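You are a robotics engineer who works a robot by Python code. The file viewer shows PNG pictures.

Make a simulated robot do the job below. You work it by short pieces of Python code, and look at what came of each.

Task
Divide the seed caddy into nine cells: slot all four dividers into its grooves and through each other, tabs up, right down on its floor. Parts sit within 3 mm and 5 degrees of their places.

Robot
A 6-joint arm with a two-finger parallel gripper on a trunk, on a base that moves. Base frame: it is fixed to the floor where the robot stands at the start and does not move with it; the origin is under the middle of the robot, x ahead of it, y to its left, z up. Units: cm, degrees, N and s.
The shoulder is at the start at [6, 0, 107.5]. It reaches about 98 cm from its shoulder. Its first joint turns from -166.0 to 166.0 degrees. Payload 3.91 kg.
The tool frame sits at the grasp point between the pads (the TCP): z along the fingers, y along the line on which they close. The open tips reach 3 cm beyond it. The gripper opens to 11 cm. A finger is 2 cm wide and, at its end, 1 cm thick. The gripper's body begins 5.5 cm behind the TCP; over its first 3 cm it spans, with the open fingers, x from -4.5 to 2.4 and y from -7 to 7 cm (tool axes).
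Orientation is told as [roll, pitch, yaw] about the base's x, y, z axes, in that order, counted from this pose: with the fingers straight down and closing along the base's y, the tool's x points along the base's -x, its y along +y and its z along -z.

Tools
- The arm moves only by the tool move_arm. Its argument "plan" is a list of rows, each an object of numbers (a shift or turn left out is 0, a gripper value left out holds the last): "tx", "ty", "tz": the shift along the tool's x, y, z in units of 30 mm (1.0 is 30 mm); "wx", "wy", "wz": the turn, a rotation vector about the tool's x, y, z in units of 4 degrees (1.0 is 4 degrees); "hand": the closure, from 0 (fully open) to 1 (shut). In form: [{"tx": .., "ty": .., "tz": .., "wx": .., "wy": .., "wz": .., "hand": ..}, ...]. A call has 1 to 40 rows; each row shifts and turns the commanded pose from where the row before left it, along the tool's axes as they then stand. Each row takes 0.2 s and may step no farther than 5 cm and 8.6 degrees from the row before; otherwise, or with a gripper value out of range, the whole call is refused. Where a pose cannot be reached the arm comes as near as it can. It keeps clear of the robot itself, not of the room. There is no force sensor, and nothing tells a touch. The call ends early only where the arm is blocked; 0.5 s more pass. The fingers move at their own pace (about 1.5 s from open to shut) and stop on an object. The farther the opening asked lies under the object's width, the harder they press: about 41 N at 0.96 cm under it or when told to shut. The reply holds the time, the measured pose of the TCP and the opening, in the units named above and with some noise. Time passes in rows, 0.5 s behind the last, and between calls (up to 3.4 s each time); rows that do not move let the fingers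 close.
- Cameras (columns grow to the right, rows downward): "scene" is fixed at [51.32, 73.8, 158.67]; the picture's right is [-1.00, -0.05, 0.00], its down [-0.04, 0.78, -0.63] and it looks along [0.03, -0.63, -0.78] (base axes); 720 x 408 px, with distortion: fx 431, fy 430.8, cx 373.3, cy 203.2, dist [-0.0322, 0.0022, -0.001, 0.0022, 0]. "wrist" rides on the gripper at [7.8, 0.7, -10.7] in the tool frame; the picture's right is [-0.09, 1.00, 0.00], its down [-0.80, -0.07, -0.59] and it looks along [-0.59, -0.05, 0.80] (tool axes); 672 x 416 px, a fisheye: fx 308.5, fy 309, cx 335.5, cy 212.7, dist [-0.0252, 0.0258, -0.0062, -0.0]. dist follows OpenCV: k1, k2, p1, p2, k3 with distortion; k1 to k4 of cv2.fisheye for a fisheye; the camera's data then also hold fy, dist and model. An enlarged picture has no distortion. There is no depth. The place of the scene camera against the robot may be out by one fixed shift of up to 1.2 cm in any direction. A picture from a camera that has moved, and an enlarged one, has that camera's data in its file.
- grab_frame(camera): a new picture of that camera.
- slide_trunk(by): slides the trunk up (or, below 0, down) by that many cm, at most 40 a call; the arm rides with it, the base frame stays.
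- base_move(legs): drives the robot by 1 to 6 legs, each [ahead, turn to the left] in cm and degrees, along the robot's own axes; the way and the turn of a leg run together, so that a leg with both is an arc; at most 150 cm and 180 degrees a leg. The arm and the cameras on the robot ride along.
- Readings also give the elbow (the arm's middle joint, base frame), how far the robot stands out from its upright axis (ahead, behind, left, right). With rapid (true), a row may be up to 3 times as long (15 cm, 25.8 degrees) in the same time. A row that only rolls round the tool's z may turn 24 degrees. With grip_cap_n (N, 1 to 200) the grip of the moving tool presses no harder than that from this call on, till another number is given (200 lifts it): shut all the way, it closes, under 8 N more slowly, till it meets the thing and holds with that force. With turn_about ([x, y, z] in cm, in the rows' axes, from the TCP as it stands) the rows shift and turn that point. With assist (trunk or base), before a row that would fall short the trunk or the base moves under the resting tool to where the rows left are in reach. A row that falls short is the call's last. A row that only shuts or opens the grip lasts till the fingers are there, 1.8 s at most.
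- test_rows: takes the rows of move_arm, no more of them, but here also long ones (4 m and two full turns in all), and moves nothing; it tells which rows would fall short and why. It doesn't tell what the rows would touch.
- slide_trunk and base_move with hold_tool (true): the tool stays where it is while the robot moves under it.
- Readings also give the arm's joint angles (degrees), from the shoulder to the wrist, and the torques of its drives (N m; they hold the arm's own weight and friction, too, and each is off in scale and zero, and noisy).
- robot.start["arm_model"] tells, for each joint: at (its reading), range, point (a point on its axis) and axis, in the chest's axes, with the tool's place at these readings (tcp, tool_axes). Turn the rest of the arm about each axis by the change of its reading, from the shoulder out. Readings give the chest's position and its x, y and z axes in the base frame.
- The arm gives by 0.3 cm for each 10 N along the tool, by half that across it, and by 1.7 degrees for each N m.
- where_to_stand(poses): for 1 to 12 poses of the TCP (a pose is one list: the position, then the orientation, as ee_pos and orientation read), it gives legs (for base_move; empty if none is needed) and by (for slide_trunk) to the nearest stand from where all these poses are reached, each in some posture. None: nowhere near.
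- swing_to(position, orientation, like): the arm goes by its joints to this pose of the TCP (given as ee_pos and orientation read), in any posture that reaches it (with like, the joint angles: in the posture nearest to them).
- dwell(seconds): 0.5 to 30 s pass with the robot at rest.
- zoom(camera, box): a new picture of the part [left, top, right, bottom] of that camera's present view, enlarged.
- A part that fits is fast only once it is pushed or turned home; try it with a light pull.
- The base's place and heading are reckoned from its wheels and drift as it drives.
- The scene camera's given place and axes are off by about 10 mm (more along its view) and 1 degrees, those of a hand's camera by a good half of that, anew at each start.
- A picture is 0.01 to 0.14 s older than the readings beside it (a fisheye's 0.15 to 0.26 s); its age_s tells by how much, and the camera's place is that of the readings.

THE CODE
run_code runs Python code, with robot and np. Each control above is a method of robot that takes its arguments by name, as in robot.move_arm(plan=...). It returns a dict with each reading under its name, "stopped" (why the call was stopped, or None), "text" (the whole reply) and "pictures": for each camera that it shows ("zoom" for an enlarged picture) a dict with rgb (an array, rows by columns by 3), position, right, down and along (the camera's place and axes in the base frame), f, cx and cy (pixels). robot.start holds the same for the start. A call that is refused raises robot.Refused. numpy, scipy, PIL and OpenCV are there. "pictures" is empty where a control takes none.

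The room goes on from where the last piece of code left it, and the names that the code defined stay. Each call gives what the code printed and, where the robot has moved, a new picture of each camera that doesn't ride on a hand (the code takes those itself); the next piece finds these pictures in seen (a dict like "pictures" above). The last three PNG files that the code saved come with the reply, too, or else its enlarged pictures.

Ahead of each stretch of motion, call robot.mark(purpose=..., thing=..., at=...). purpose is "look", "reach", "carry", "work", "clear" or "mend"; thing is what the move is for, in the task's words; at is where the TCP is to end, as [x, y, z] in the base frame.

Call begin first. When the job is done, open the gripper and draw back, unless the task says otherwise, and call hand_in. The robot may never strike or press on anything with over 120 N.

Request:
begin()

```text
The code runs in /workdir/runs/start0.
t: 0.0
ee_pos: [46.76, -15.49, 104.72]
orientation: [0.0, -0.1, 0.0]
finger_gap: 11.03
joint angles: [20.9, 12.7, 0.0, 116.5, 0.0, 50.8, -20.9]
joint torques: [-0.36, -13.8, -0.93, -8.1, -0.12, -0.02, 0.03]
elbow: [17.96, -4.96, 145.45]
trunk travel left (down, up): [-50.0, 11.0]
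robot x, y, heading: [-0.15, -0.46, -0.1]
stands out: [52.3, 26.0, 26.3, 26.3]
chest position: [-0.08, 0.03, 107.43]
chest axes: [[1.0, 0.0, -0.0001], [0.0, 1.0, 0.0], [0.0001, 0.0, 1.0]]
at 0 s; pictures: scene
```

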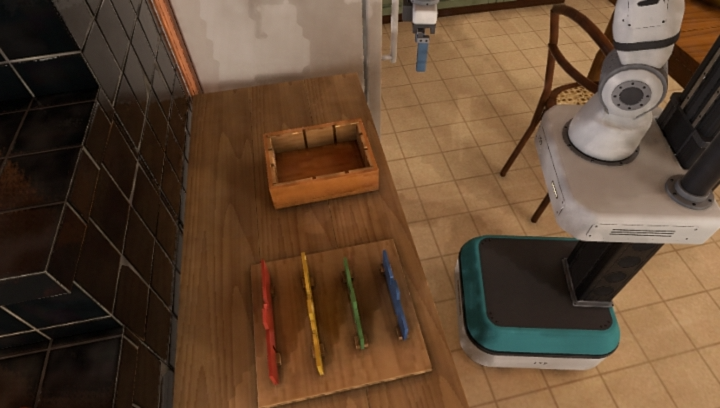

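```python
from PIL import Image
import cv2
print({k:(v if k!='pictures' else list(v.keys())) for k,v in robot.start.items()})
s=robot.start['pictures']['scene']
print({k:v for k,v in s.items() if k!='rgb'})
z1=robot.zoom(camera='scene',box=[250,105,395,220])
z2=robot.zoom(camera='scene',box=[235,230,445,408])
w=robot.grab_frame(camera='wrist')
for n,z in (('z1',z1),('z2',z2)):
    p=z['pictures']['zoom']; print(p['rgb'].shape,{k:v for k,v in p.items() if k!='rgb'}); Image.fromarray(p['rgb']).save(n+'.png')
p=w['pictures']['wrist'];print({k:v for k,v in p.items() if k!='rgb'}); Image.fromarray(p['rgb']).save('w.png')
print(w['text'])
```

```text
{'stopped': None, 'text': 't: 0.0\nee_pos: [46.76, -15.49, 104.72]\norientation: [0.0, -0.1, 0.0]\nfinger_gap: 11.03\njoint angles: [20.9, 12.7, 0.0, 116.5, 0.0, 50.8, -20.9]\njoint torques: [-0.36, -13.8, -0.93, -8.1, -0.12, -0.02, 0.03]\nelbow: [17.96, -4.96, 145.45]\ntrunk travel left (down, up): [-50.0, 11.0]\nrobot x, y, heading: [-0.15, -0.46, -0.1]\nstands out: [52.3, 26.0, 26.3, 26.3]\nchest position: [-0.08, 0.03, 107.43]\nchest axes: [[1.0, 0.0, -0.0001], [0.0, 1.0, 0.0], [0.0001, 0.0, 1.0]]', 't': 0.0, 'ee_pos': [46.76, -15.49, 104.72], 'orientation': [0.0, -0.1, 0.0], 'finger_gap': 11.03, 'joint angles': [20.9, 12.7, 0.0, 116.5, 0.0, 50.8, -20.9], 'joint torques': [-0.36, -13.8, -0.93, -8.1, -0.12, -0.02, 0.03], 'elbow': [17.96, -4.96, 145.45], 'trunk travel left (down, up)': [-50.0, 11.0], 'robot x, y, heading': [-0.15, -0.46, -0.1], 'stands out': [52.3, 26.0, 26.3, 26.3], 'chest position': [-0.08, 0.03, 107.43], 'chest axes': [[1.0, 0.0, -0.0001], [0.0, 1.0, 0.0], [0.0001, 0.0, 1.0]], 'pictures': ['scene', 'wrist'], 'arm_model': {'at': [20.9, 12.75, 0.0, 116.45, 0.0, 50.81, -20.9], 'range': [[-164.0, 164.0], [-84.0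, 118.0], [0.0, 0.0], [2.0, 147.0], [-164.0, 164.0], [-115.0, 115.0], [-172.0, 172.0]], 'point': [[5.99, 0.0, -15.98], [5.99, 0.0, 0.02], [8.46, -0.95, 11.72], [17.68, -4.46, 38.2], [28.48, -8.59, 33.64], [46.7, -15.55, 17.74], [46.7, -15.55, 10.74]], 'axis': [[0.0001, 0.0, -1.0], [0.3567, 0.9342, 0.0], [0.0, 0.0, 0.0], [0.3567, 0.9342, 0.0], [0.724, -0.2764, -0.632], [0.3567, 0.9342, 0.0], [0.0, 0.0, -1.0]], 'slides': [False, False, False, False, False, False, False], 'tcp': [46.7, -15.54, -2.76], 'tool_axes': [[-1.0, -0.0001, 0.0], [-0.0001, 1.0, 0.0], [0.0, 0.0, -1.0]]}}
{'position': array([ 51.32,  73.8 , 158.67]), 'right': array([-0.9986, -0.052 ,  0.    ]), 'down': array([-0.0404,  0.777 , -0.6281]), 'along': array([ 0.0326, -0.6273, -0.7781]), 'f': 431.0, 'cx': 373.3, 'cy': 203.2, 'fy': 430.8, 'dist': array([-0.0322,  0.0022, -0.001 ,  0.0022,  0.    ]), 'model': 'radial', 'age_s': 0.094}
(411, 720, 3) {'position': array([ 51.32,  73.8 , 158.67]), 'right': array([-0.9986, -0.052 ,  0.    ]), 'down': array([-0.0404,  0.777 , -0.6281]), 'along': array([ 0.0326, -0.6273, -0.7781]), 'f': 1534.3, 'cx': 542.1, 'cy': 351.1, 'age_s': 0.094}
(411, 720, 3) {'position': array([ 51.32,  73.8 , 158.67]), 'right': array([-0.9986, -0.052 ,  0.    ]), 'down': array([-0.0404,  0.777 , -0.6281]), 'along': array([ 0.0326, -0.6273, -0.7781]), 'f': 980.0, 'cx': 437.6, 'cy': -61.2, 'age_s': 0.094}
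{'position': array([ 38.91, -14.97, 115.38]), 'right': array([8.95e-02, 9.96e-01, 6.00e-04]), 'down': array([ 0.801 , -0.0723,  0.5942]), 'along': array([ 0.5919, -0.0527, -0.8043]), 'f': 308.5, 'cx': 335.5, 'cy': 212.7, 'fy': 309.0, 'dist': array([-0.0252,  0.0258, -0.0062, -0.    ]), 'model': 'fisheye', 'age_s': 0.194}
taken
at 0 s; pictures: z1.png, z2.png, w.png
```

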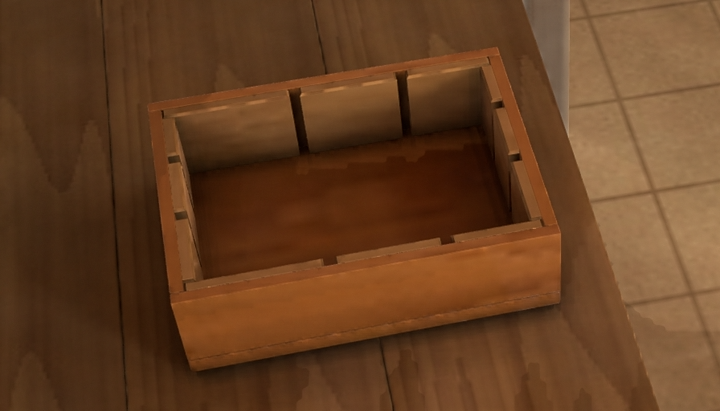

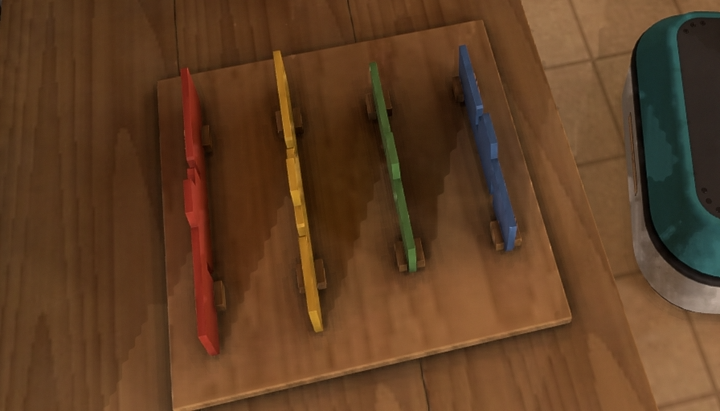

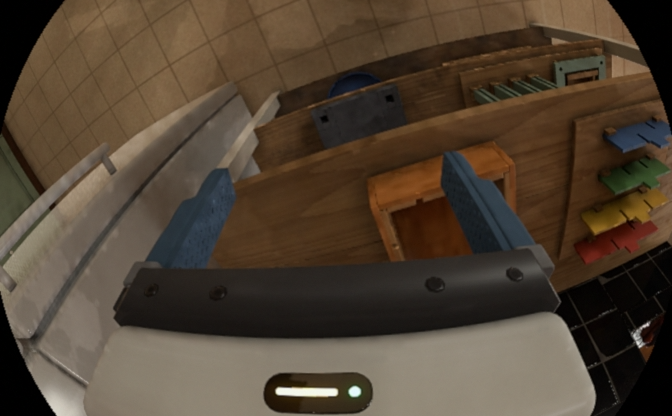

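```python
def save(r,n,cam='zoom'):
    p=r['pictures'][cam]; Image.fromarray(p['rgb']).save(n+'.png'); return p
P={}
P['w0']=w['pictures']['wrist']
P['z1']=z1['pictures']['zoom'];P['z2']=z2['pictures']['zoom']
P['wz1']=save(robot.zoom(camera='wrist',box=[560,100,672,280]),'wz1')
P['z3']=save(robot.zoom(camera='scene',box=[245,245,345,390]),'z3')
P['z4']=save(robot.zoom(camera='scene',box=[330,240,430,360]),'z4')
for k in ('wz1','z3','z4'): print(P[k]['rgb'].shape,{a:b for a,b in P[k].items() if a!='rgb'})
```

```text
(672, 672, 3) {'position': array([ 38.91, -14.97, 115.38]), 'right': array([8.95e-02, 9.96e-01, 6.00e-04]), 'down': array([ 0.801 , -0.0723,  0.5942]), 'along': array([ 0.5919, -0.0527, -0.8043]), 'f': 264.0, 'cx': 105.5, 'cy': 566.1, 'age_s': 0.194}
(411, 720, 3) {'position': array([ 51.32,  73.8 , 158.67]), 'right': array([-0.9986, -0.052 ,  0.    ]), 'down': array([-0.0404,  0.777 , -0.6281]), 'along': array([ 0.0326, -0.6273, -0.7781]), 'f': 1203.9, 'cx': 581.0, 'cy': -116.9, 'age_s': 0.094}
(411, 720, 3) {'position': array([ 51.32,  73.8 , 158.67]), 'right': array([-0.9986, -0.052 ,  0.    ]), 'down': array([-0.0404,  0.777 , -0.6281]), 'along': array([ 0.0326, -0.6273, -0.7781]), 'f': 1465.8, 'cx': 337.5, 'cy': -125.5, 'age_s': 0.094}
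at 0 s; pictures: wz1.png, z3.png, z4.png
```

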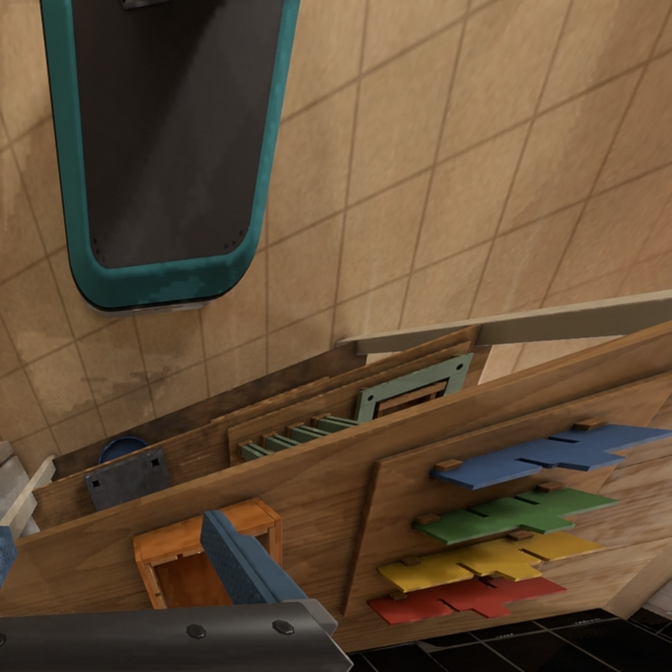

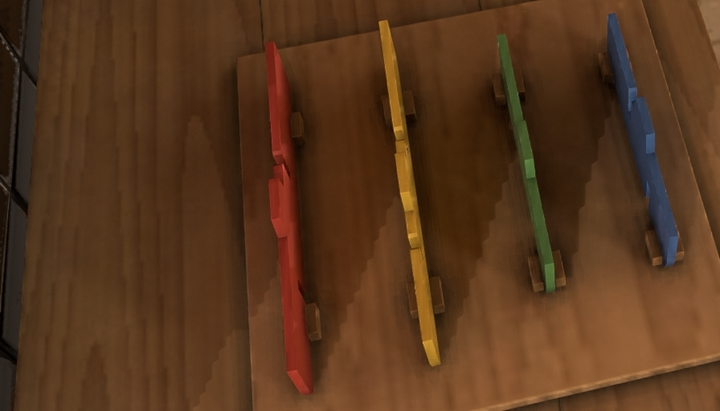

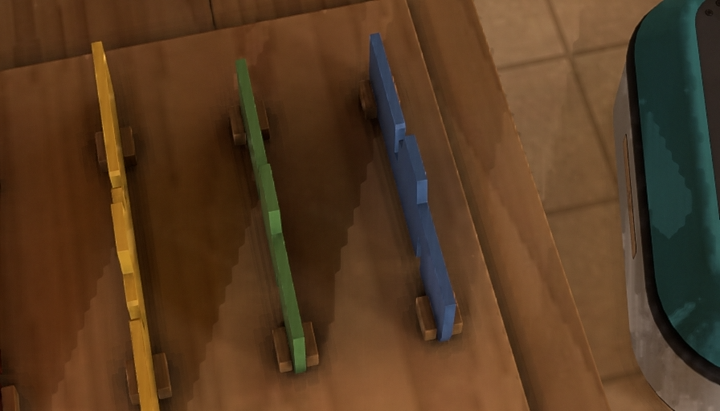

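```python
P['wz2']=save(robot.zoom(camera='wrist',box=[575,175,665,265]),'wz2')
P['wz3']=save(robot.zoom(camera='wrist',box=[595,110,672,200]),'wz3')
P['wz4']=save(robot.zoom(camera='wrist',box=[360,130,530,270]),'wz4')
for k in ('wz2','wz3','wz4'): print(P[k]['rgb'].shape,{a:b for a,b in P[k].items() if a in('f','cx','cy')})
```

```text
(672, 672, 3) {'f': 763.1, 'cx': -758.0, 'cy': 303.4}
(672, 672, 3) {'f': 321.6, 'cx': -18.0, 'cy': 689.7}
(672, 672, 3) {'f': 988.9, 'cx': -78.8, 'cy': 386.5}
at 0 s; pictures: wz2.png, wz3.png, wz4.png
```

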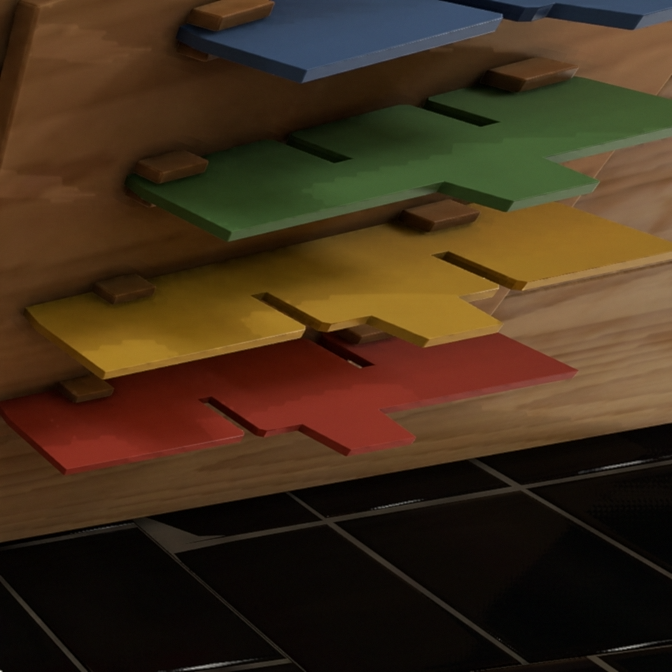

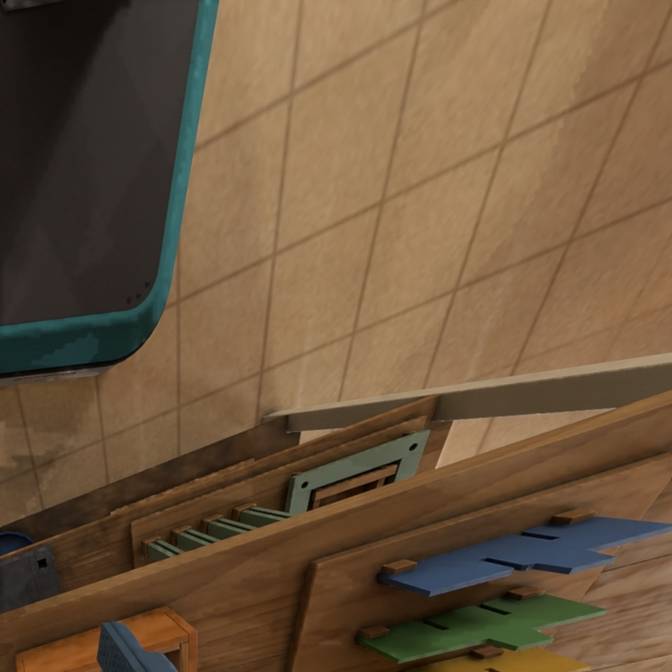

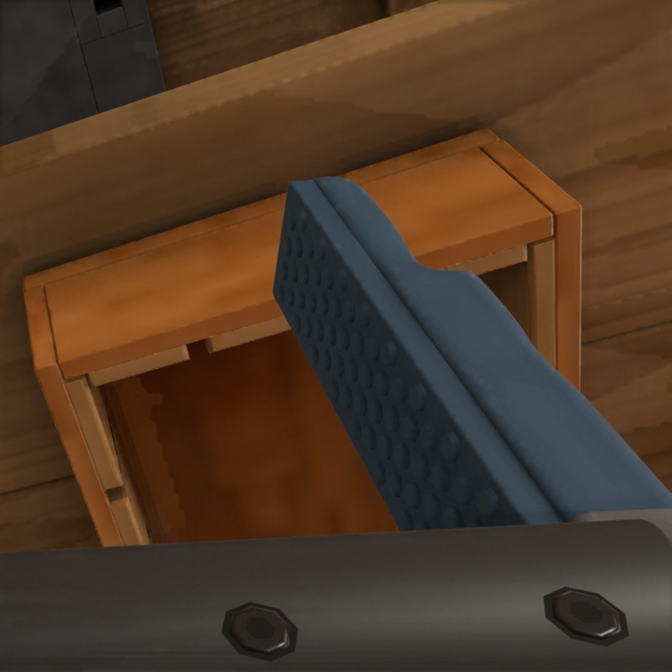

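```python
np.set_printoptions(precision=2,suppress=True,linewidth=160)
def Rc(p): 
    R=np.array([p['right'],p['down'],p['along']]).T
    U,_,V=np.linalg.svd(R); return U@V
def camray(p,uv):
    u,v=uv
    m=p.get('model')
    if m is None: return np.array([(u-p['cx'])/p['f'],(v-p['cy'])/p['f'],1.])
    K=np.array([[p['f'],0,p['cx']],[0,p['fy'],p['cy']],[0,0,1.]])
    a=np.array([[[u,v]]],float)
    x=(cv2.fisheye.undistortPoints(a,K,np.array(p['dist'],float)) if m=='fisheye' else cv2.undistortPoints(a,K,np.array(p['dist'],float)))[0,0]
    return np.array([x[0],x[1],1.])
def ray(p,uv):
    d=Rc(p)@camray(p,uv); return np.array(p['position'],float),d/np.linalg.norm(d)
def tri(obs):
    A=np.zeros((3,3));b=np.zeros(3);rs=[ray(p,uv) for p,uv in obs]
    for o,d in rs:
        M=np.eye(3)-np.outer(d,d);A+=M;b+=M@o
    X=np.linalg.solve(A,b)
    return X,np.array([np.linalg.norm(np.cross(X-o,d)) for o,d in rs])
def onz(p,uv,z):
    o,d=ray(p,uv); return o+d*(z-o[2])/d[2]
def proj(p,X):
    X=np.atleast_2d(X); c=(X-p['position'])@Rc(p)
    m=p.get('model')
    if m is None: return c[:,:2]/c[:,2:]*p['f']+[p['cx'],p['cy']]
    K=np.array([[p['f'],0,p['cx']],[0,p['fy'],p['cy']],[0,0,1.]])
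    if m=='fisheye': return cv2.fisheye.projectPoints(c.reshape(-1,1,3),np.zeros(3),np.zeros(3),K,np.array(p['dist'],float))[0].reshape(-1,2)
    return cv2.projectPoints(c,np.zeros(3),np.zeros(3),K,np.array(p['dist'],float))[0].reshape(-1,2)
print('caddy TR',tri([(P['z1'],(497,48)),(P['wz4'],(37,368))]))
print('caddy BR',tri([(P['z1'],(561,229)),(P['wz4'],(581,207))]))
print('caddy BR bottom',tri([(P['z1'],(560,301)),(P['wz4'],(490,130))]))
print('board corner',tri([(P['z2'],(482,20)),(P['wz1'],(379,461))]))
print('board corner2',tri([(P['z2'],(157,81)),(P['wz1'],(346,612))]))
print('yellow top end',tri([(P['z3'],(383,21)),(P['wz2'],(104,376))]))
print('red top end',tri([(P['z3'],(270,42)),(P['wz2'],(66,472))]))
print('red top end2',tri([(P['z3'],(293,371)),(P['wz2'],(576,372))]))
print('green top end',tri([(P['z3'],(502,36)),(P['wz2'],(230,238))]))
print('blue top end',tri([(P['z3'],(613,15)),(P['wz2'],(304,77))]))
```

```text
caddy TR (array([ 59.33, -12.54,  86.49]), array([0.34, 0.34]))
caddy BR (array([54.27,  4.95, 86.4 ]), array([0.67, 0.67]))
caddy BR bottom (array([54.36,  5.24, 79.62]), array([0.77, 0.77]))
board corner (array([50.62, 19.73, 79.65]), array([0.85, 0.85]))
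board corner2 (array([80.11, 28.09, 79.5 ]), array([0.32, 0.32]))
yellow top end (array([68.71, 27.62, 85.37]), array([0.86, 0.86]))
red top end (array([76.41, 29.72, 85.34]), array([0.83, 0.83]))
red top end2 (array([70.49, 52.07, 85.3 ]), array([1.07, 1.07]))
green top end (array([60.21, 28.51, 85.42]), array([0.99, 0.99]))
blue top end (array([52.46, 26.46, 85.44]), array([1.04, 1.04]))
at 0 s; pictures: none, as the robot has not moved
```

```python
P['z5']=save(robot.zoom(camera='scene',box=[258,115,378,183]),'z5')
P['z6']=save(robot.zoom(camera='scene',box=[262,150,382,218]),'z6')
P['wz5']=save(robot.zoom(camera='wrist',box=[600,118,668,196]),'wz5')
for k in ('z5','z6','wz5'): print(P[k]['rgb'].shape,{a:b for a,b in P[k].items() if a in('f','cx','cy')})
```

```text
(411, 720, 3) {'f': 2572.6, 'cx': 691.8, 'cy': 530.3}
(411, 720, 3) {'f': 2576.3, 'cx': 667.8, 'cy': 320.5}
(672, 672, 3) {'f': 324.5, 'cx': -24.1, 'cy': 695.8}
at 0 s; pictures: z5.png, z6.png, wz5.png
```

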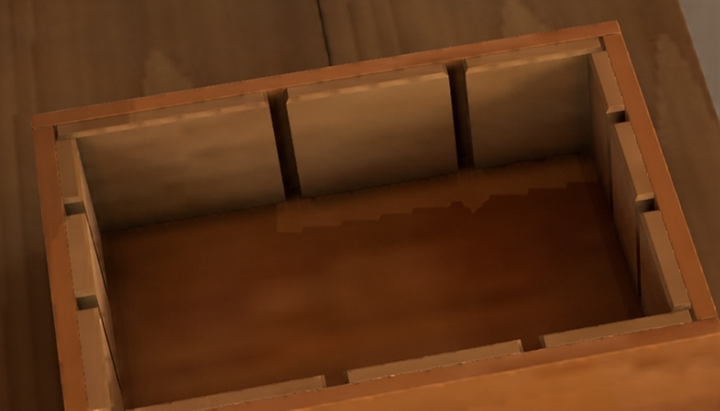

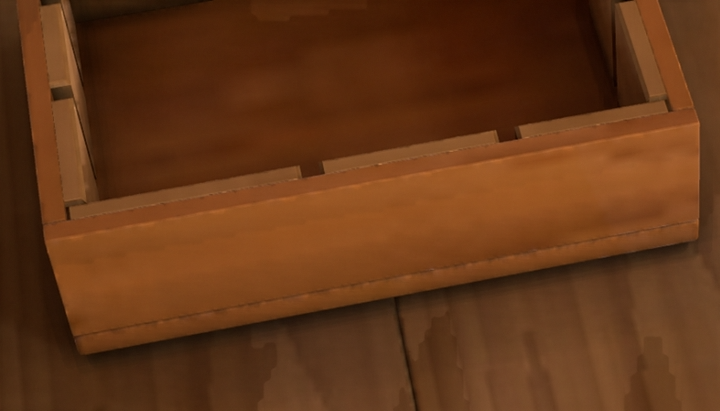

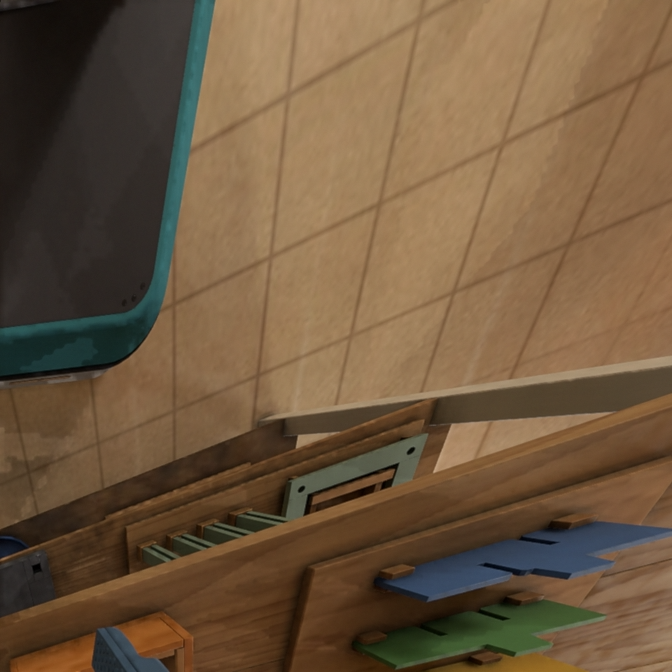

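```python
zt=86.4
c=[onz(P['z1'],uv,zt) for uv in [(150,105),(497,48),(561,229),(170,296)]]
for a in c: print(a)
c=np.array(c); C0=c.mean(0)
ex=(c[0]+c[3]-c[1]-c[2]);print('L',np.linalg.norm(ex)/2,np.degrees(np.arctan2(ex[1],ex[0])));ex/=np.linalg.norm(ex)
ey=(c[2]+c[3]-c[1]-c[0]);print('W',np.linalg.norm(ey)/2,np.degrees(np.arctan2(ey[1],ey[0])));ey/=np.linalg.norm(ey)
print(C0)
def loc(X): return np.array([(X-C0)@ex,(X-C0)@ey])
for n,uv in dict(far1=(277,91),far2=(456,61),near1=(337,380),near2=(533,345),l1=(73,206),l2=(86,299),r1=(617,114),r2=(645,203)).items(): print(n,loc(onz(P['z5'],uv,zt-0.1)))
# divider profiles: intersect wrist rays with divider planes
def onplane(p,uv,X0,n):
    o,d=ray(p,uv); return o+d*((X0-o)@n)/(d@n)
ang=np.radians(15); n=np.array([np.cos(ang),np.sin(ang),0]); t=np.array([-np.sin(ang),np.cos(ang),0])
def prof(p,uv0,z0,pts):
    X0=onz(p,uv0,z0); print(' X0',X0)
    for k,uv in pts.items():
        X=onplane(p,uv,X0,n); print('  ',k,np.round([(X-X0)@t,X[2]],2))
print('red');prof(P['wz2'],(66,468),85.4,dict(end=(576,369),s1a=(243,432),s1b=(262,431),s1bot=(207,398),tab0=(301,426),tab1=(349,451),tab2=(413,437),tab3=(381,412),s2a=(353,366),s2b=(373,364),bot=(0,404)))
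print('yellow');prof(P['wz2'],(104,373),85.4,dict(s1a=(303,328),s1b=(329,324),s1bot=(259,293),tab0=(371,316),tab1=(425,343),tab2=(501,323),tab3=(459,298),s2a=(497,288),s2b=(526,282),bot=(26,308)))
print('green');prof(P['wz2'],(230,233),85.4,dict(s1a=(327,163),s1b=(351,158),tab0=(443,183),tab1=(510,202),tab2=(597,181),tab3=(545,160),s2a=(476,127),s2b=(500,121),bot=(126,178)))
print('green');prof(P['wz1'],(447,544),85.4,dict(end=(616,501),tab1=(548,531),tab2=(575,524)))
print('blue');prof(P['wz1'],(472,486),85.4,dict(s1a=(543,467),s1b=(553,465),tab1=(589,468),tab2=(623,460),s2a=(568,443),s2b=(577,441),end=(672,433)))
```

```text
[82.72 -5.01 86.4 ]
[ 59.05 -12.31  86.4 ]
[53.66  5.34 86.4 ]
[77.75 12.33 86.4 ]
L 24.927606128932208 16.666795558594174
W 18.248311517012382 106.51022504237
[68.3   0.09 86.4 ]
far1 [ 2.35 -8.39]
far2 [-5.28 -8.5 ]
near1 [2.4  8.42]
near2 [-5.19  8.38]
l1 [11.28 -3.44]
l2 [11.26  1.91]
r1 [-11.19  -3.66]
r2 [-11.12   1.78]
red
 X0 [77.14 29.73 85.4 ]
   end [22.68 85.6 ]
   s1a [ 8.55 85.38]
   s1b [ 9.28 85.54]
   s1bot [ 9.05 82.82]
   tab0 [10.9  85.71]
   tab1 [11.21 87.64]
   tab2 [14.   87.55]
   tab3 [14.33 85.82]
   s2a [16.03 82.74]
   s2b [16.81 82.87]
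   bot [ 0.29 80.19]
yellow
 X0 [69.55 27.67 85.4 ]
   s1a [ 8.59 85.34]
   s1b [ 9.55 85.44]
   s1bot [ 9.18 82.61]
   tab0 [11.17 85.52]
   tab1 [11.2  87.62]
   tab2 [14.21 87.42]
   tab3 [14.52 85.59]
   s2a [16.06 85.5 ]
   s2b [17.12 85.53]
   bot [ 0.4 79.9]
green
 X0 [61.05 28.46 85.4 ]
   s1a [ 6.22 82.6 ]
   s1b [ 7.06 82.68]
   tab0 [ 7.6  85.54]
   tab1 [ 7.91 87.43]
   tab2 [10.7  87.41]
   tab3 [10.94 85.65]
   s2a [11.6  82.74]
   s2b [12.45 82.74]
   bot [ 0.18 80.07]
green
 X0 [61.42 28.66 85.4 ]
   end [17.16 85.14]
   tab1 [ 8.59 87.21]
   tab2 [11.19 87.13]
blue
 X0 [53.33 26.23 85.4 ]
   s1a [ 6.3  85.52]
   s1b [ 7.02 85.64]
   tab1 [ 7.77 87.65]
   tab2 [10.18 87.81]
   s2a [11.65 82.55]
   s2b [12.33 82.65]
   end [16.29 85.78]
at 0 s; pictures: none, as the robot has not moved
```

```python
for i in range(4):
    r=robot.grab_frame(camera='wrist'); p=r['pictures']['wrist']; print(p['position'],np.round(p['right'],4).tolist(),np.round(p['along'],4).tolist(),list(r.keys()))
print('table edge',onz(s,(356,75),79.2),onz(s,(469,406),79.2),'wall',onz(s,(191,97),79.2),onz(s,(173,400),79.2))
print(robot.where_to_stand(poses=[[73.6,41.9,87,0,0,-74],[73.6,41.9,99,0,0,-74],[68,-3,87,0,0,16],[50.7,35,87,0,0,106],[63,-2,87,0,0,-74]])['text'])
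```

```text
[ 38.91 -14.97 115.38] [0.0895, 0.996, 0.0006] [0.5919, -0.0527, -0.8043] ['stopped', 'text', 'taken', 'pictures']
[ 38.91 -14.97 115.38] [0.0895, 0.996, 0.0006] [0.5919, -0.0527, -0.8043] ['stopped', 'text', 'taken', 'pictures']
[ 38.91 -14.97 115.38] [0.0895, 0.996, 0.0006] [0.5919, -0.0527, -0.8043] ['stopped', 'text', 'taken', 'pictures']
[ 38.91 -14.97 115.38] [0.0895, 0.996, 0.0006] [0.5919, -0.0527, -0.8043] ['stopped', 'text', 'taken', 'pictures']
table edge [ 62.76 -41.48  79.2 ] [35.84 53.89 79.2 ] wall [111.31 -28.19  79.2 ] [87.47 55.88 79.2 ]
legs: [[0.0, 45.0], [21.21, 0.0], [0.0, -45.0]]
by: 0.0
at 0 s; pictures: scene
```

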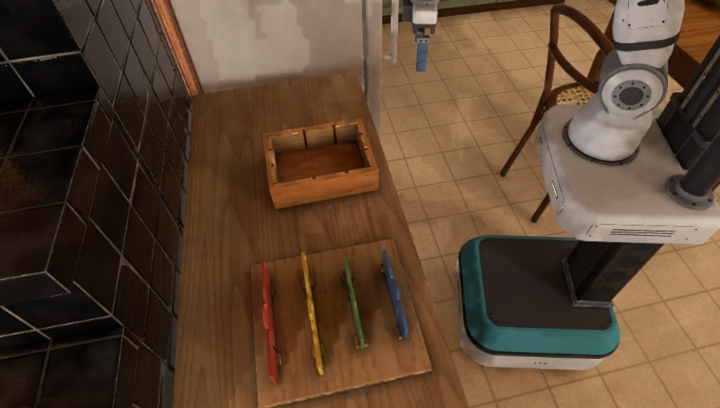

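```python
from scipy.spatial.transform import Rotation as Rot
robot.mark(purpose='reach',thing='yellow divider',at=[60.2,-0.1,104.7])
r=robot.base_move(legs=[[11,16.5]])
print(r['text'])
last=r
V={}
def shot(name,box=None):
    if box is None:
        p=robot.grab_frame(camera='wrist')['pictures']['wrist']
    else:
        p=robot.zoom(camera='wrist',box=[int(round(b)) for b in box])['pictures']['zoom']
    P[name]=p; Image.fromarray(p['rgb']).save(name+'.png'); return p
p=shot('a0'); print({k:v for k,v in p.items() if k!='rgb'})
```

```text
t: 1.8
ee_pos: [60.55, -0.95, 104.72]
orientation: [0.1, 0.0, 16.5]
finger_gap: 11.03
joint angles: [20.9, 12.8, 0.0, 116.4, 0.0, 50.9, -20.9]
joint torques: [-0.29, -13.99, -0.77, -7.95, -0.06, -0.08, -0.02]
elbow: [29.86, 1.71, 145.72]
trunk travel left (down, up): [-50.0, 11.0]
robot x, y, heading: [11.31, 0.62, 16.4]
stands out: [52.3, 26.0, 26.3, 26.3]
chest position: [11.32, 0.53, 107.42]
chest axes: [[0.9586, 0.2847, 0.0004], [-0.2847, 0.9586, 0.0001], [-0.0003, -0.0002, 1.0]]
{'position': array([ 52.91,  -2.72, 115.48]), 'right': array([-0.2 ,  0.98,  0.  ]), 'down': array([0.79, 0.16, 0.59]), 'along': array([ 0.58,  0.12, -0.8 ]), 'f': 308.5, 'cx': 335.5, 'cy': 212.7, 'fy': 309.0, 'dist': array([-0.03,  0.03, -0.01, -0.  ]), 'model': 'fisheye', 'age_s': 0.175}
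at 2 s; pictures: scene, a0.png
```

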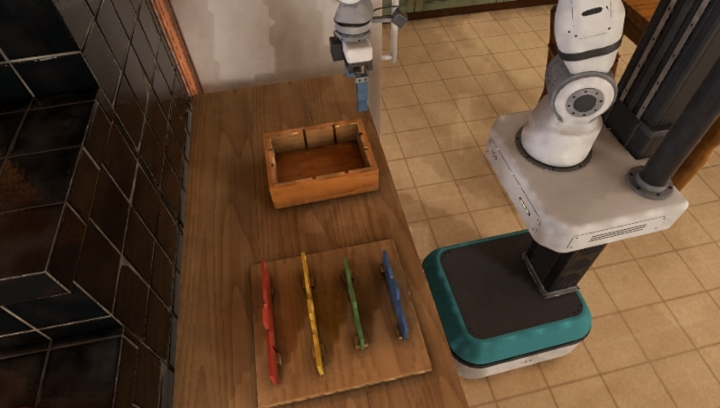

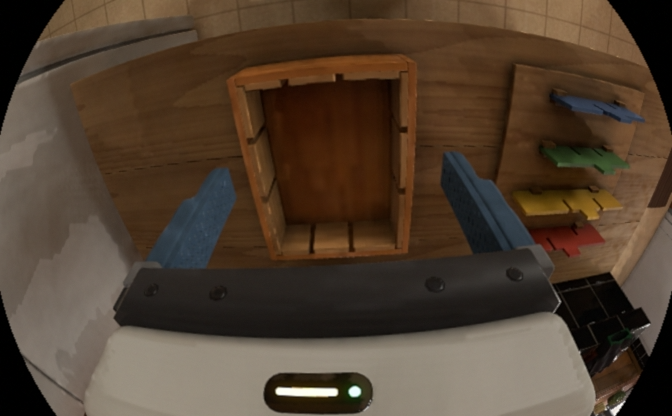

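```python
def info(k): print(k,P[k]['rgb'].shape,{a:(np.round(b,4).tolist() if a!='model' else b) for a,b in P[k].items() if a!='rgb'})
shot('a0');shot('a1',[215,48,435,268]);info('a0');info('a1')
for n,b in dict(a2=[222,48,334,160],a3=[315,48,427,160],a4=[230,155,342,267],a5=[315,155,427,267],a6=[505,165,625,265],a7=[535,80,650,185],a8=[150,155,260,265],a9=[430,145,540,255]).items(): shot(n,b); print(n,P[n]['f'],P[n]['cx'],P[n]['cy'])
for n in('a1','a6','a7'): Image.fromarray(P[n]['rgb']).save(n+'.png')
```

```text
a0 (416, 672, 3) {'position': [52.91, -2.72, 115.48], 'right': [-0.1994, 0.98, 0.0008], 'down': [0.7884, 0.1599, 0.5941], 'along': [0.5821, 0.119, -0.8044], 'f': 308.5, 'cx': 335.5, 'cy': 212.7, 'fy': 309.0, 'dist': [-0.0252, 0.0258, -0.0062, -0.0], 'model': 'fisheye', 'age_s': 0.175}
a1 (672, 672, 3) {'position': [52.91, -2.72, 115.48], 'right': [-0.1994, 0.98, 0.0008], 'down': [0.7884, 0.1599, 0.5941], 'along': [0.5821, 0.119, -0.8044], 'f': 801.4, 'cx': 371.5, 'cy': 512.5, 'age_s': 0.175}
a2 1474.6 659.0 926.2
a3 1516.3 132.3 933.3
a4 1753.1 634.3 346.4
a5 1773.7 120.7 346.1
a6 853.6 -526.5 326.1
a7 615.2 -470.1 608.9
a8 1489.2 1044.5 351.5
a9 1378.6 -437.4 406.1
at 2 s; pictures: a1.png, a6.png, a7.png
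```

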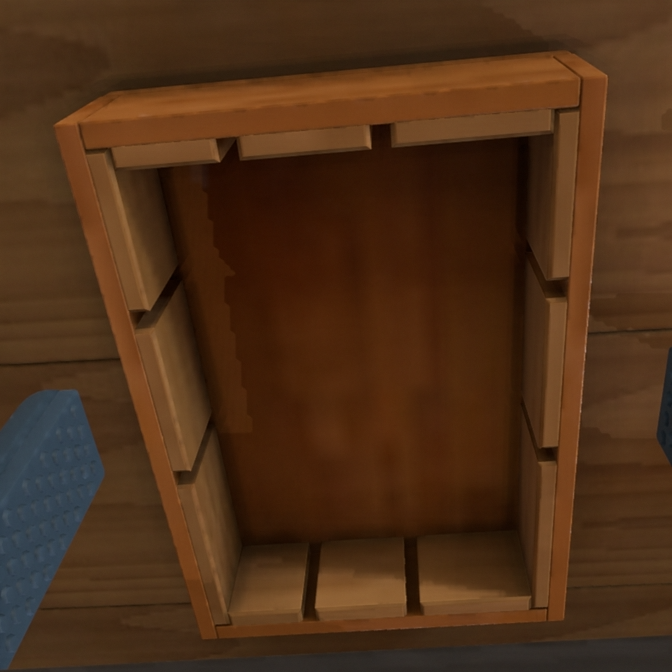

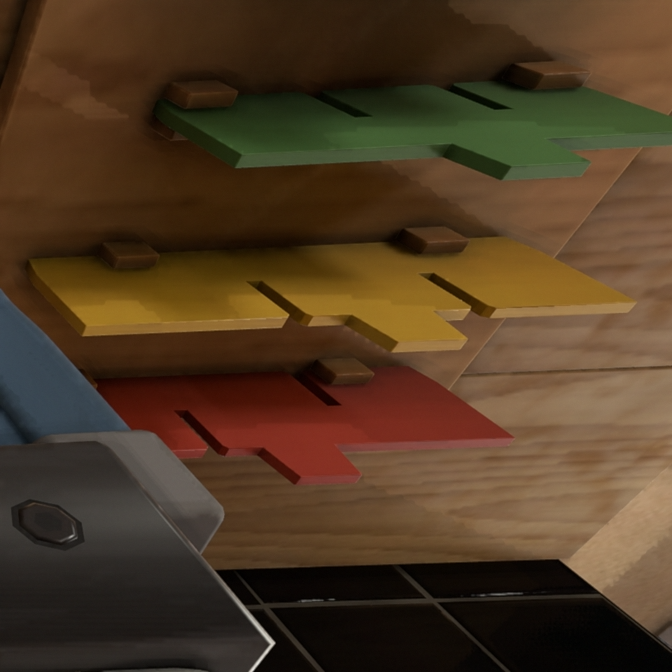

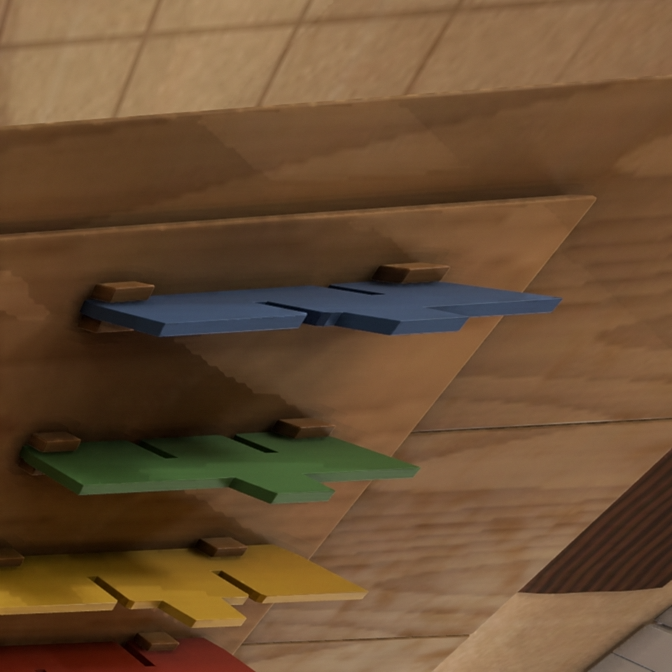

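View /workdir/runs/start0/a2.png

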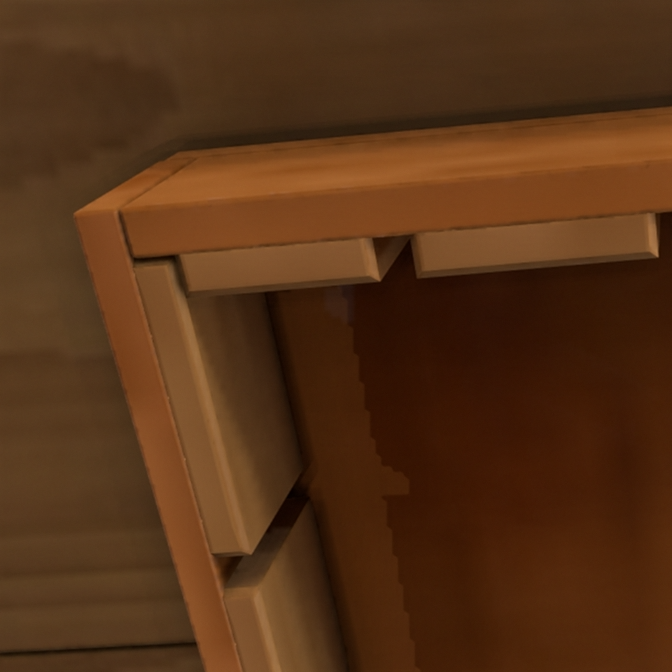

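View /workdir/runs/start0/a3.png

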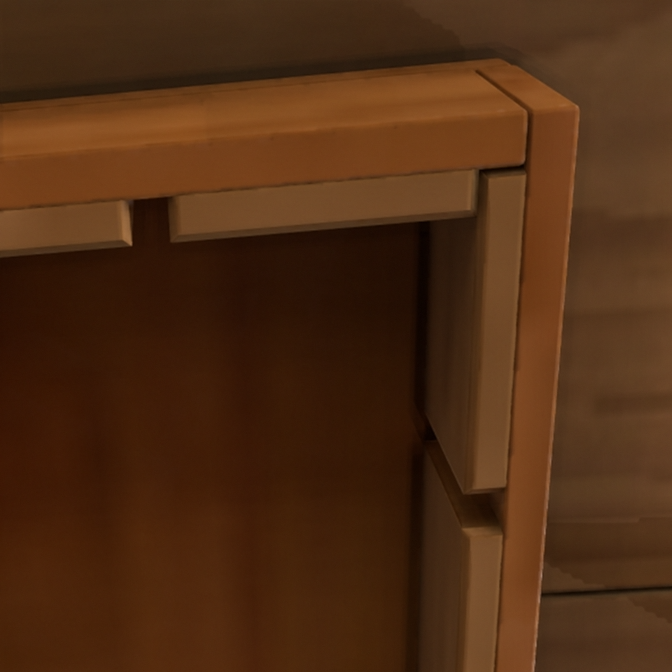

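View /workdir/runs/start0/a4.png

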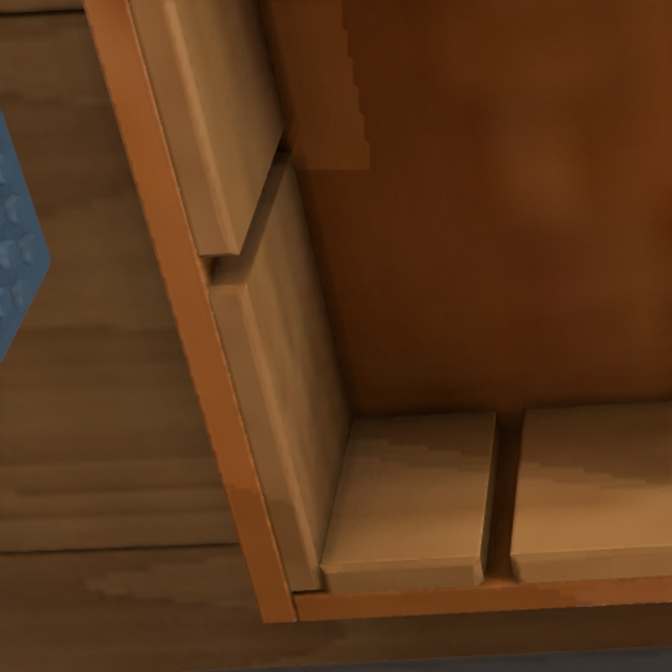

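View /workdir/runs/start0/a5.png

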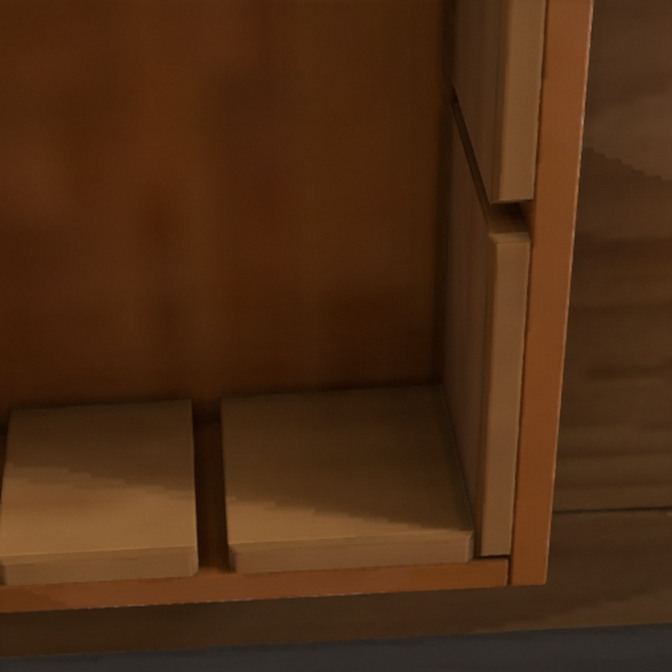

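View /workdir/runs/start0/a8.png

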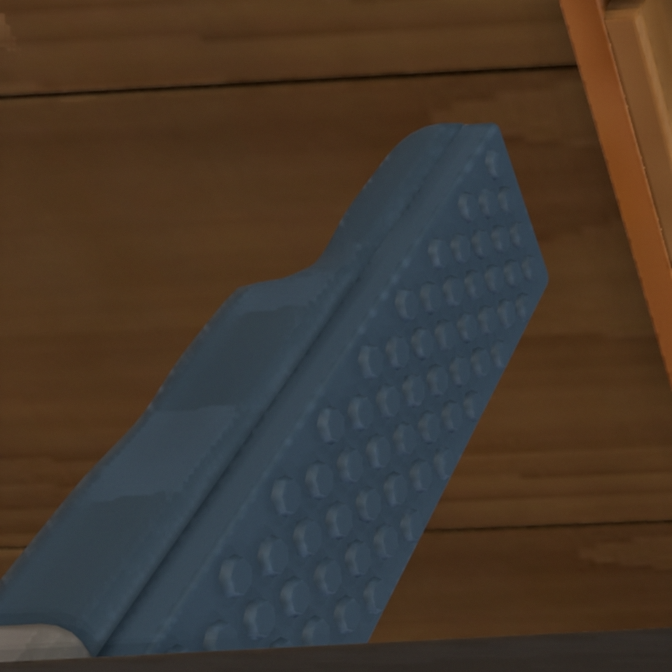

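View /workdir/runs/start0/a9.png

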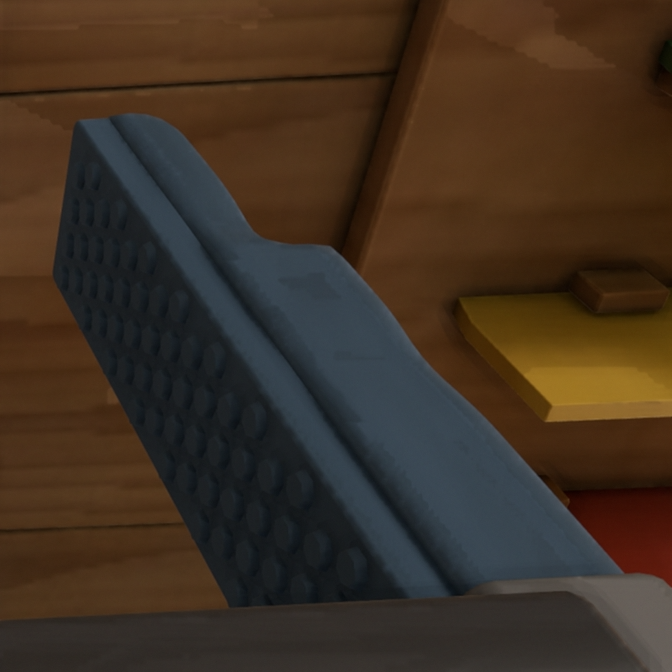

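```python
R0=np.diag([-1.,1,-1])
def Rof(o): return Rot.from_euler('xyz',o,degrees=True).as_matrix()@R0
def eul(R): return Rot.from_matrix(R@R0).as_euler('xyz',degrees=True)
cmd={'p':np.array(last['ee_pos']),'R':Rof([0,0,16.55]),'h':0.}
LOG=[]
def rows_for(poses,p=None,R=None):
    p=cmd['p'] if p is None else p; R=cmd['R'] if R is None else R
    rows=[]
    for q,Q,h in poses:
        t=R.T@(np.array(q)-p)/3.; w=np.degrees(Rot.from_matrix(R.T@Q).as_rotvec())/4.
        row=dict(tx=t[0],ty=t[1],tz=t[2],wx=w[0],wy=w[1],wz=w[2])
        if h is not None: row['hand']=h
        rows.append({k:float(v) for k,v in row.items()}); p=np.array(q);R=Q
    return rows
def run(poses,**kw):
    global last
    rows=rows_for(poses)
    r=robot.move_arm(plan=rows,**kw); last=r
    cmd['p']=np.array(poses[-1][0],float);cmd['R']=poses[-1][1]
    if poses[-1][2] is not None: cmd['h']=poses[-1][2]
    print('t',r['t'],'stopped',r['stopped'],'ee',r['ee_pos'],r['orientation'],'gap',r['finger_gap'],'| cmd',cmd['p'],eul(cmd['R']))
    print(' joints',r['joint angles'],'tq',r['joint torques'],'chest',r['chest position'])
    LOG.append((r,cmd['p'].copy(),cmd['R'].copy()))
    return r
def ease(n,a=0.25):
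    # trapezoid profile samples in (0,1]
    t=(np.arange(200*n)+.5)/(200*n); v=np.minimum(1,np.minimum(t,1-t)/a); s=np.cumsum(v); s/=s[-1]
    return s[199::200]
def line(q,ori,n,h=None,a=0.25):
    p0=cmd['p'];o0=eul(cmd['R']);out=[]
    for s_ in ease(n,a): out.append((p0+(np.array(q)-p0)*s_,Rof(o0+(np.array(ori)-o0)*s_),h))
    return out
def hand(gap): return float(np.clip(1-gap/11.03,0,1))
print('yellow top ends',onz(P['a6'],(85,329),85.4),onz(P['a6'],(634,302),85.4),'tab',onz(P['a6'],(394,346),87.5),onz(P['a6'],(464,343),87.5))
ps=line([63.8,25,103.5],[0,0,-40],10,hand(6),a=0.2)
print(robot.test_rows(plan=rows_for(ps))['text'])
robot.mark(purpose='reach',thing='yellow divider',at=[65.8,39.5,87.5])
r=run(ps)
```

```text
yellow top ends [69.49 28.1  85.4 ] [63.5  50.34 85.4 ] tab [66.57 39.07 87.5 ] [65.86 41.78 87.5 ]
every row is in reach
t 4.3 stopped None ee [63.86, 24.75, 103.49] [0.0, 0.1, -40.1] gap 6.02 | cmd [ 63.8  25.  103.5] [  0.   0. -40.]
 joints [-9.0, 23.9, 0.0, 101.8, 0.1, 54.4, 65.6] tq [-0.56, -17.72, -0.87, -8.55, -0.18, 0.02, 0.06] chest [11.36, 0.55, 107.41]
at 4 s; pictures: scene
```

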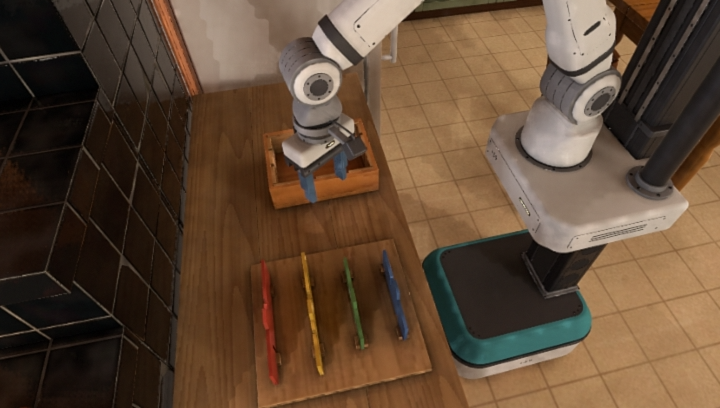

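```python
shot('b0');info('b0')
def relcam(k,r):
    R=Rof(r['orientation']); print(k,'cam in tool',R.T@(P[k]['position']-r['ee_pos']),np.round(R.T@Rc(P[k]),4).T.tolist())
relcam('w0',robot.start);relcam('b0',last)
```

```text
b0 (416, 672, 3) {'position': [58.33, 30.18, 114.36], 'right': [0.7096, 0.7046, -0.0012], 'down': [0.5672, -0.5703, 0.5942], 'along': [0.4179, -0.4223, -0.8043], 'f': 308.5, 'cx': 335.5, 'cy': 212.7, 'fy': 309.0, 'dist': [-0.0252, 0.0258, -0.0062, -0.0], 'model': 'fisheye', 'age_s': 0.19}
w0 cam in tool [  7.83   0.52 -10.67] [[-0.0895, 0.996, -0.0004], [-0.8021, -0.0723, -0.5928], [-0.5905, -0.0527, 0.8053]]
b0 cam in tool [  7.75   0.59 -10.86] [[-0.089, 0.996, 0.001], [-0.8002, -0.0709, -0.5956], [-0.5931, -0.0538, 0.8033]]
at 4 s; pictures: b0.png
```

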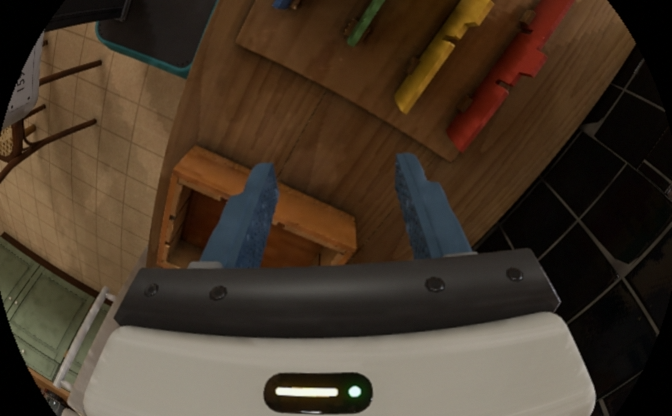

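```python
shot('b1',[150,135,280,265]);shot('b2',[265,160,375,270]);shot('b3',[380,0,500,120]);shot('b4',[440,10,580,160]);shot('b5',[230,0,390,100]);shot('b6',[375,140,485,250])
for n in('b1','b2','b3'): Image.fromarray(P[n]['rgb']).save(n+'.png')
```

```text
at 4 s; pictures: b1.png, b2.png, b3.png
```

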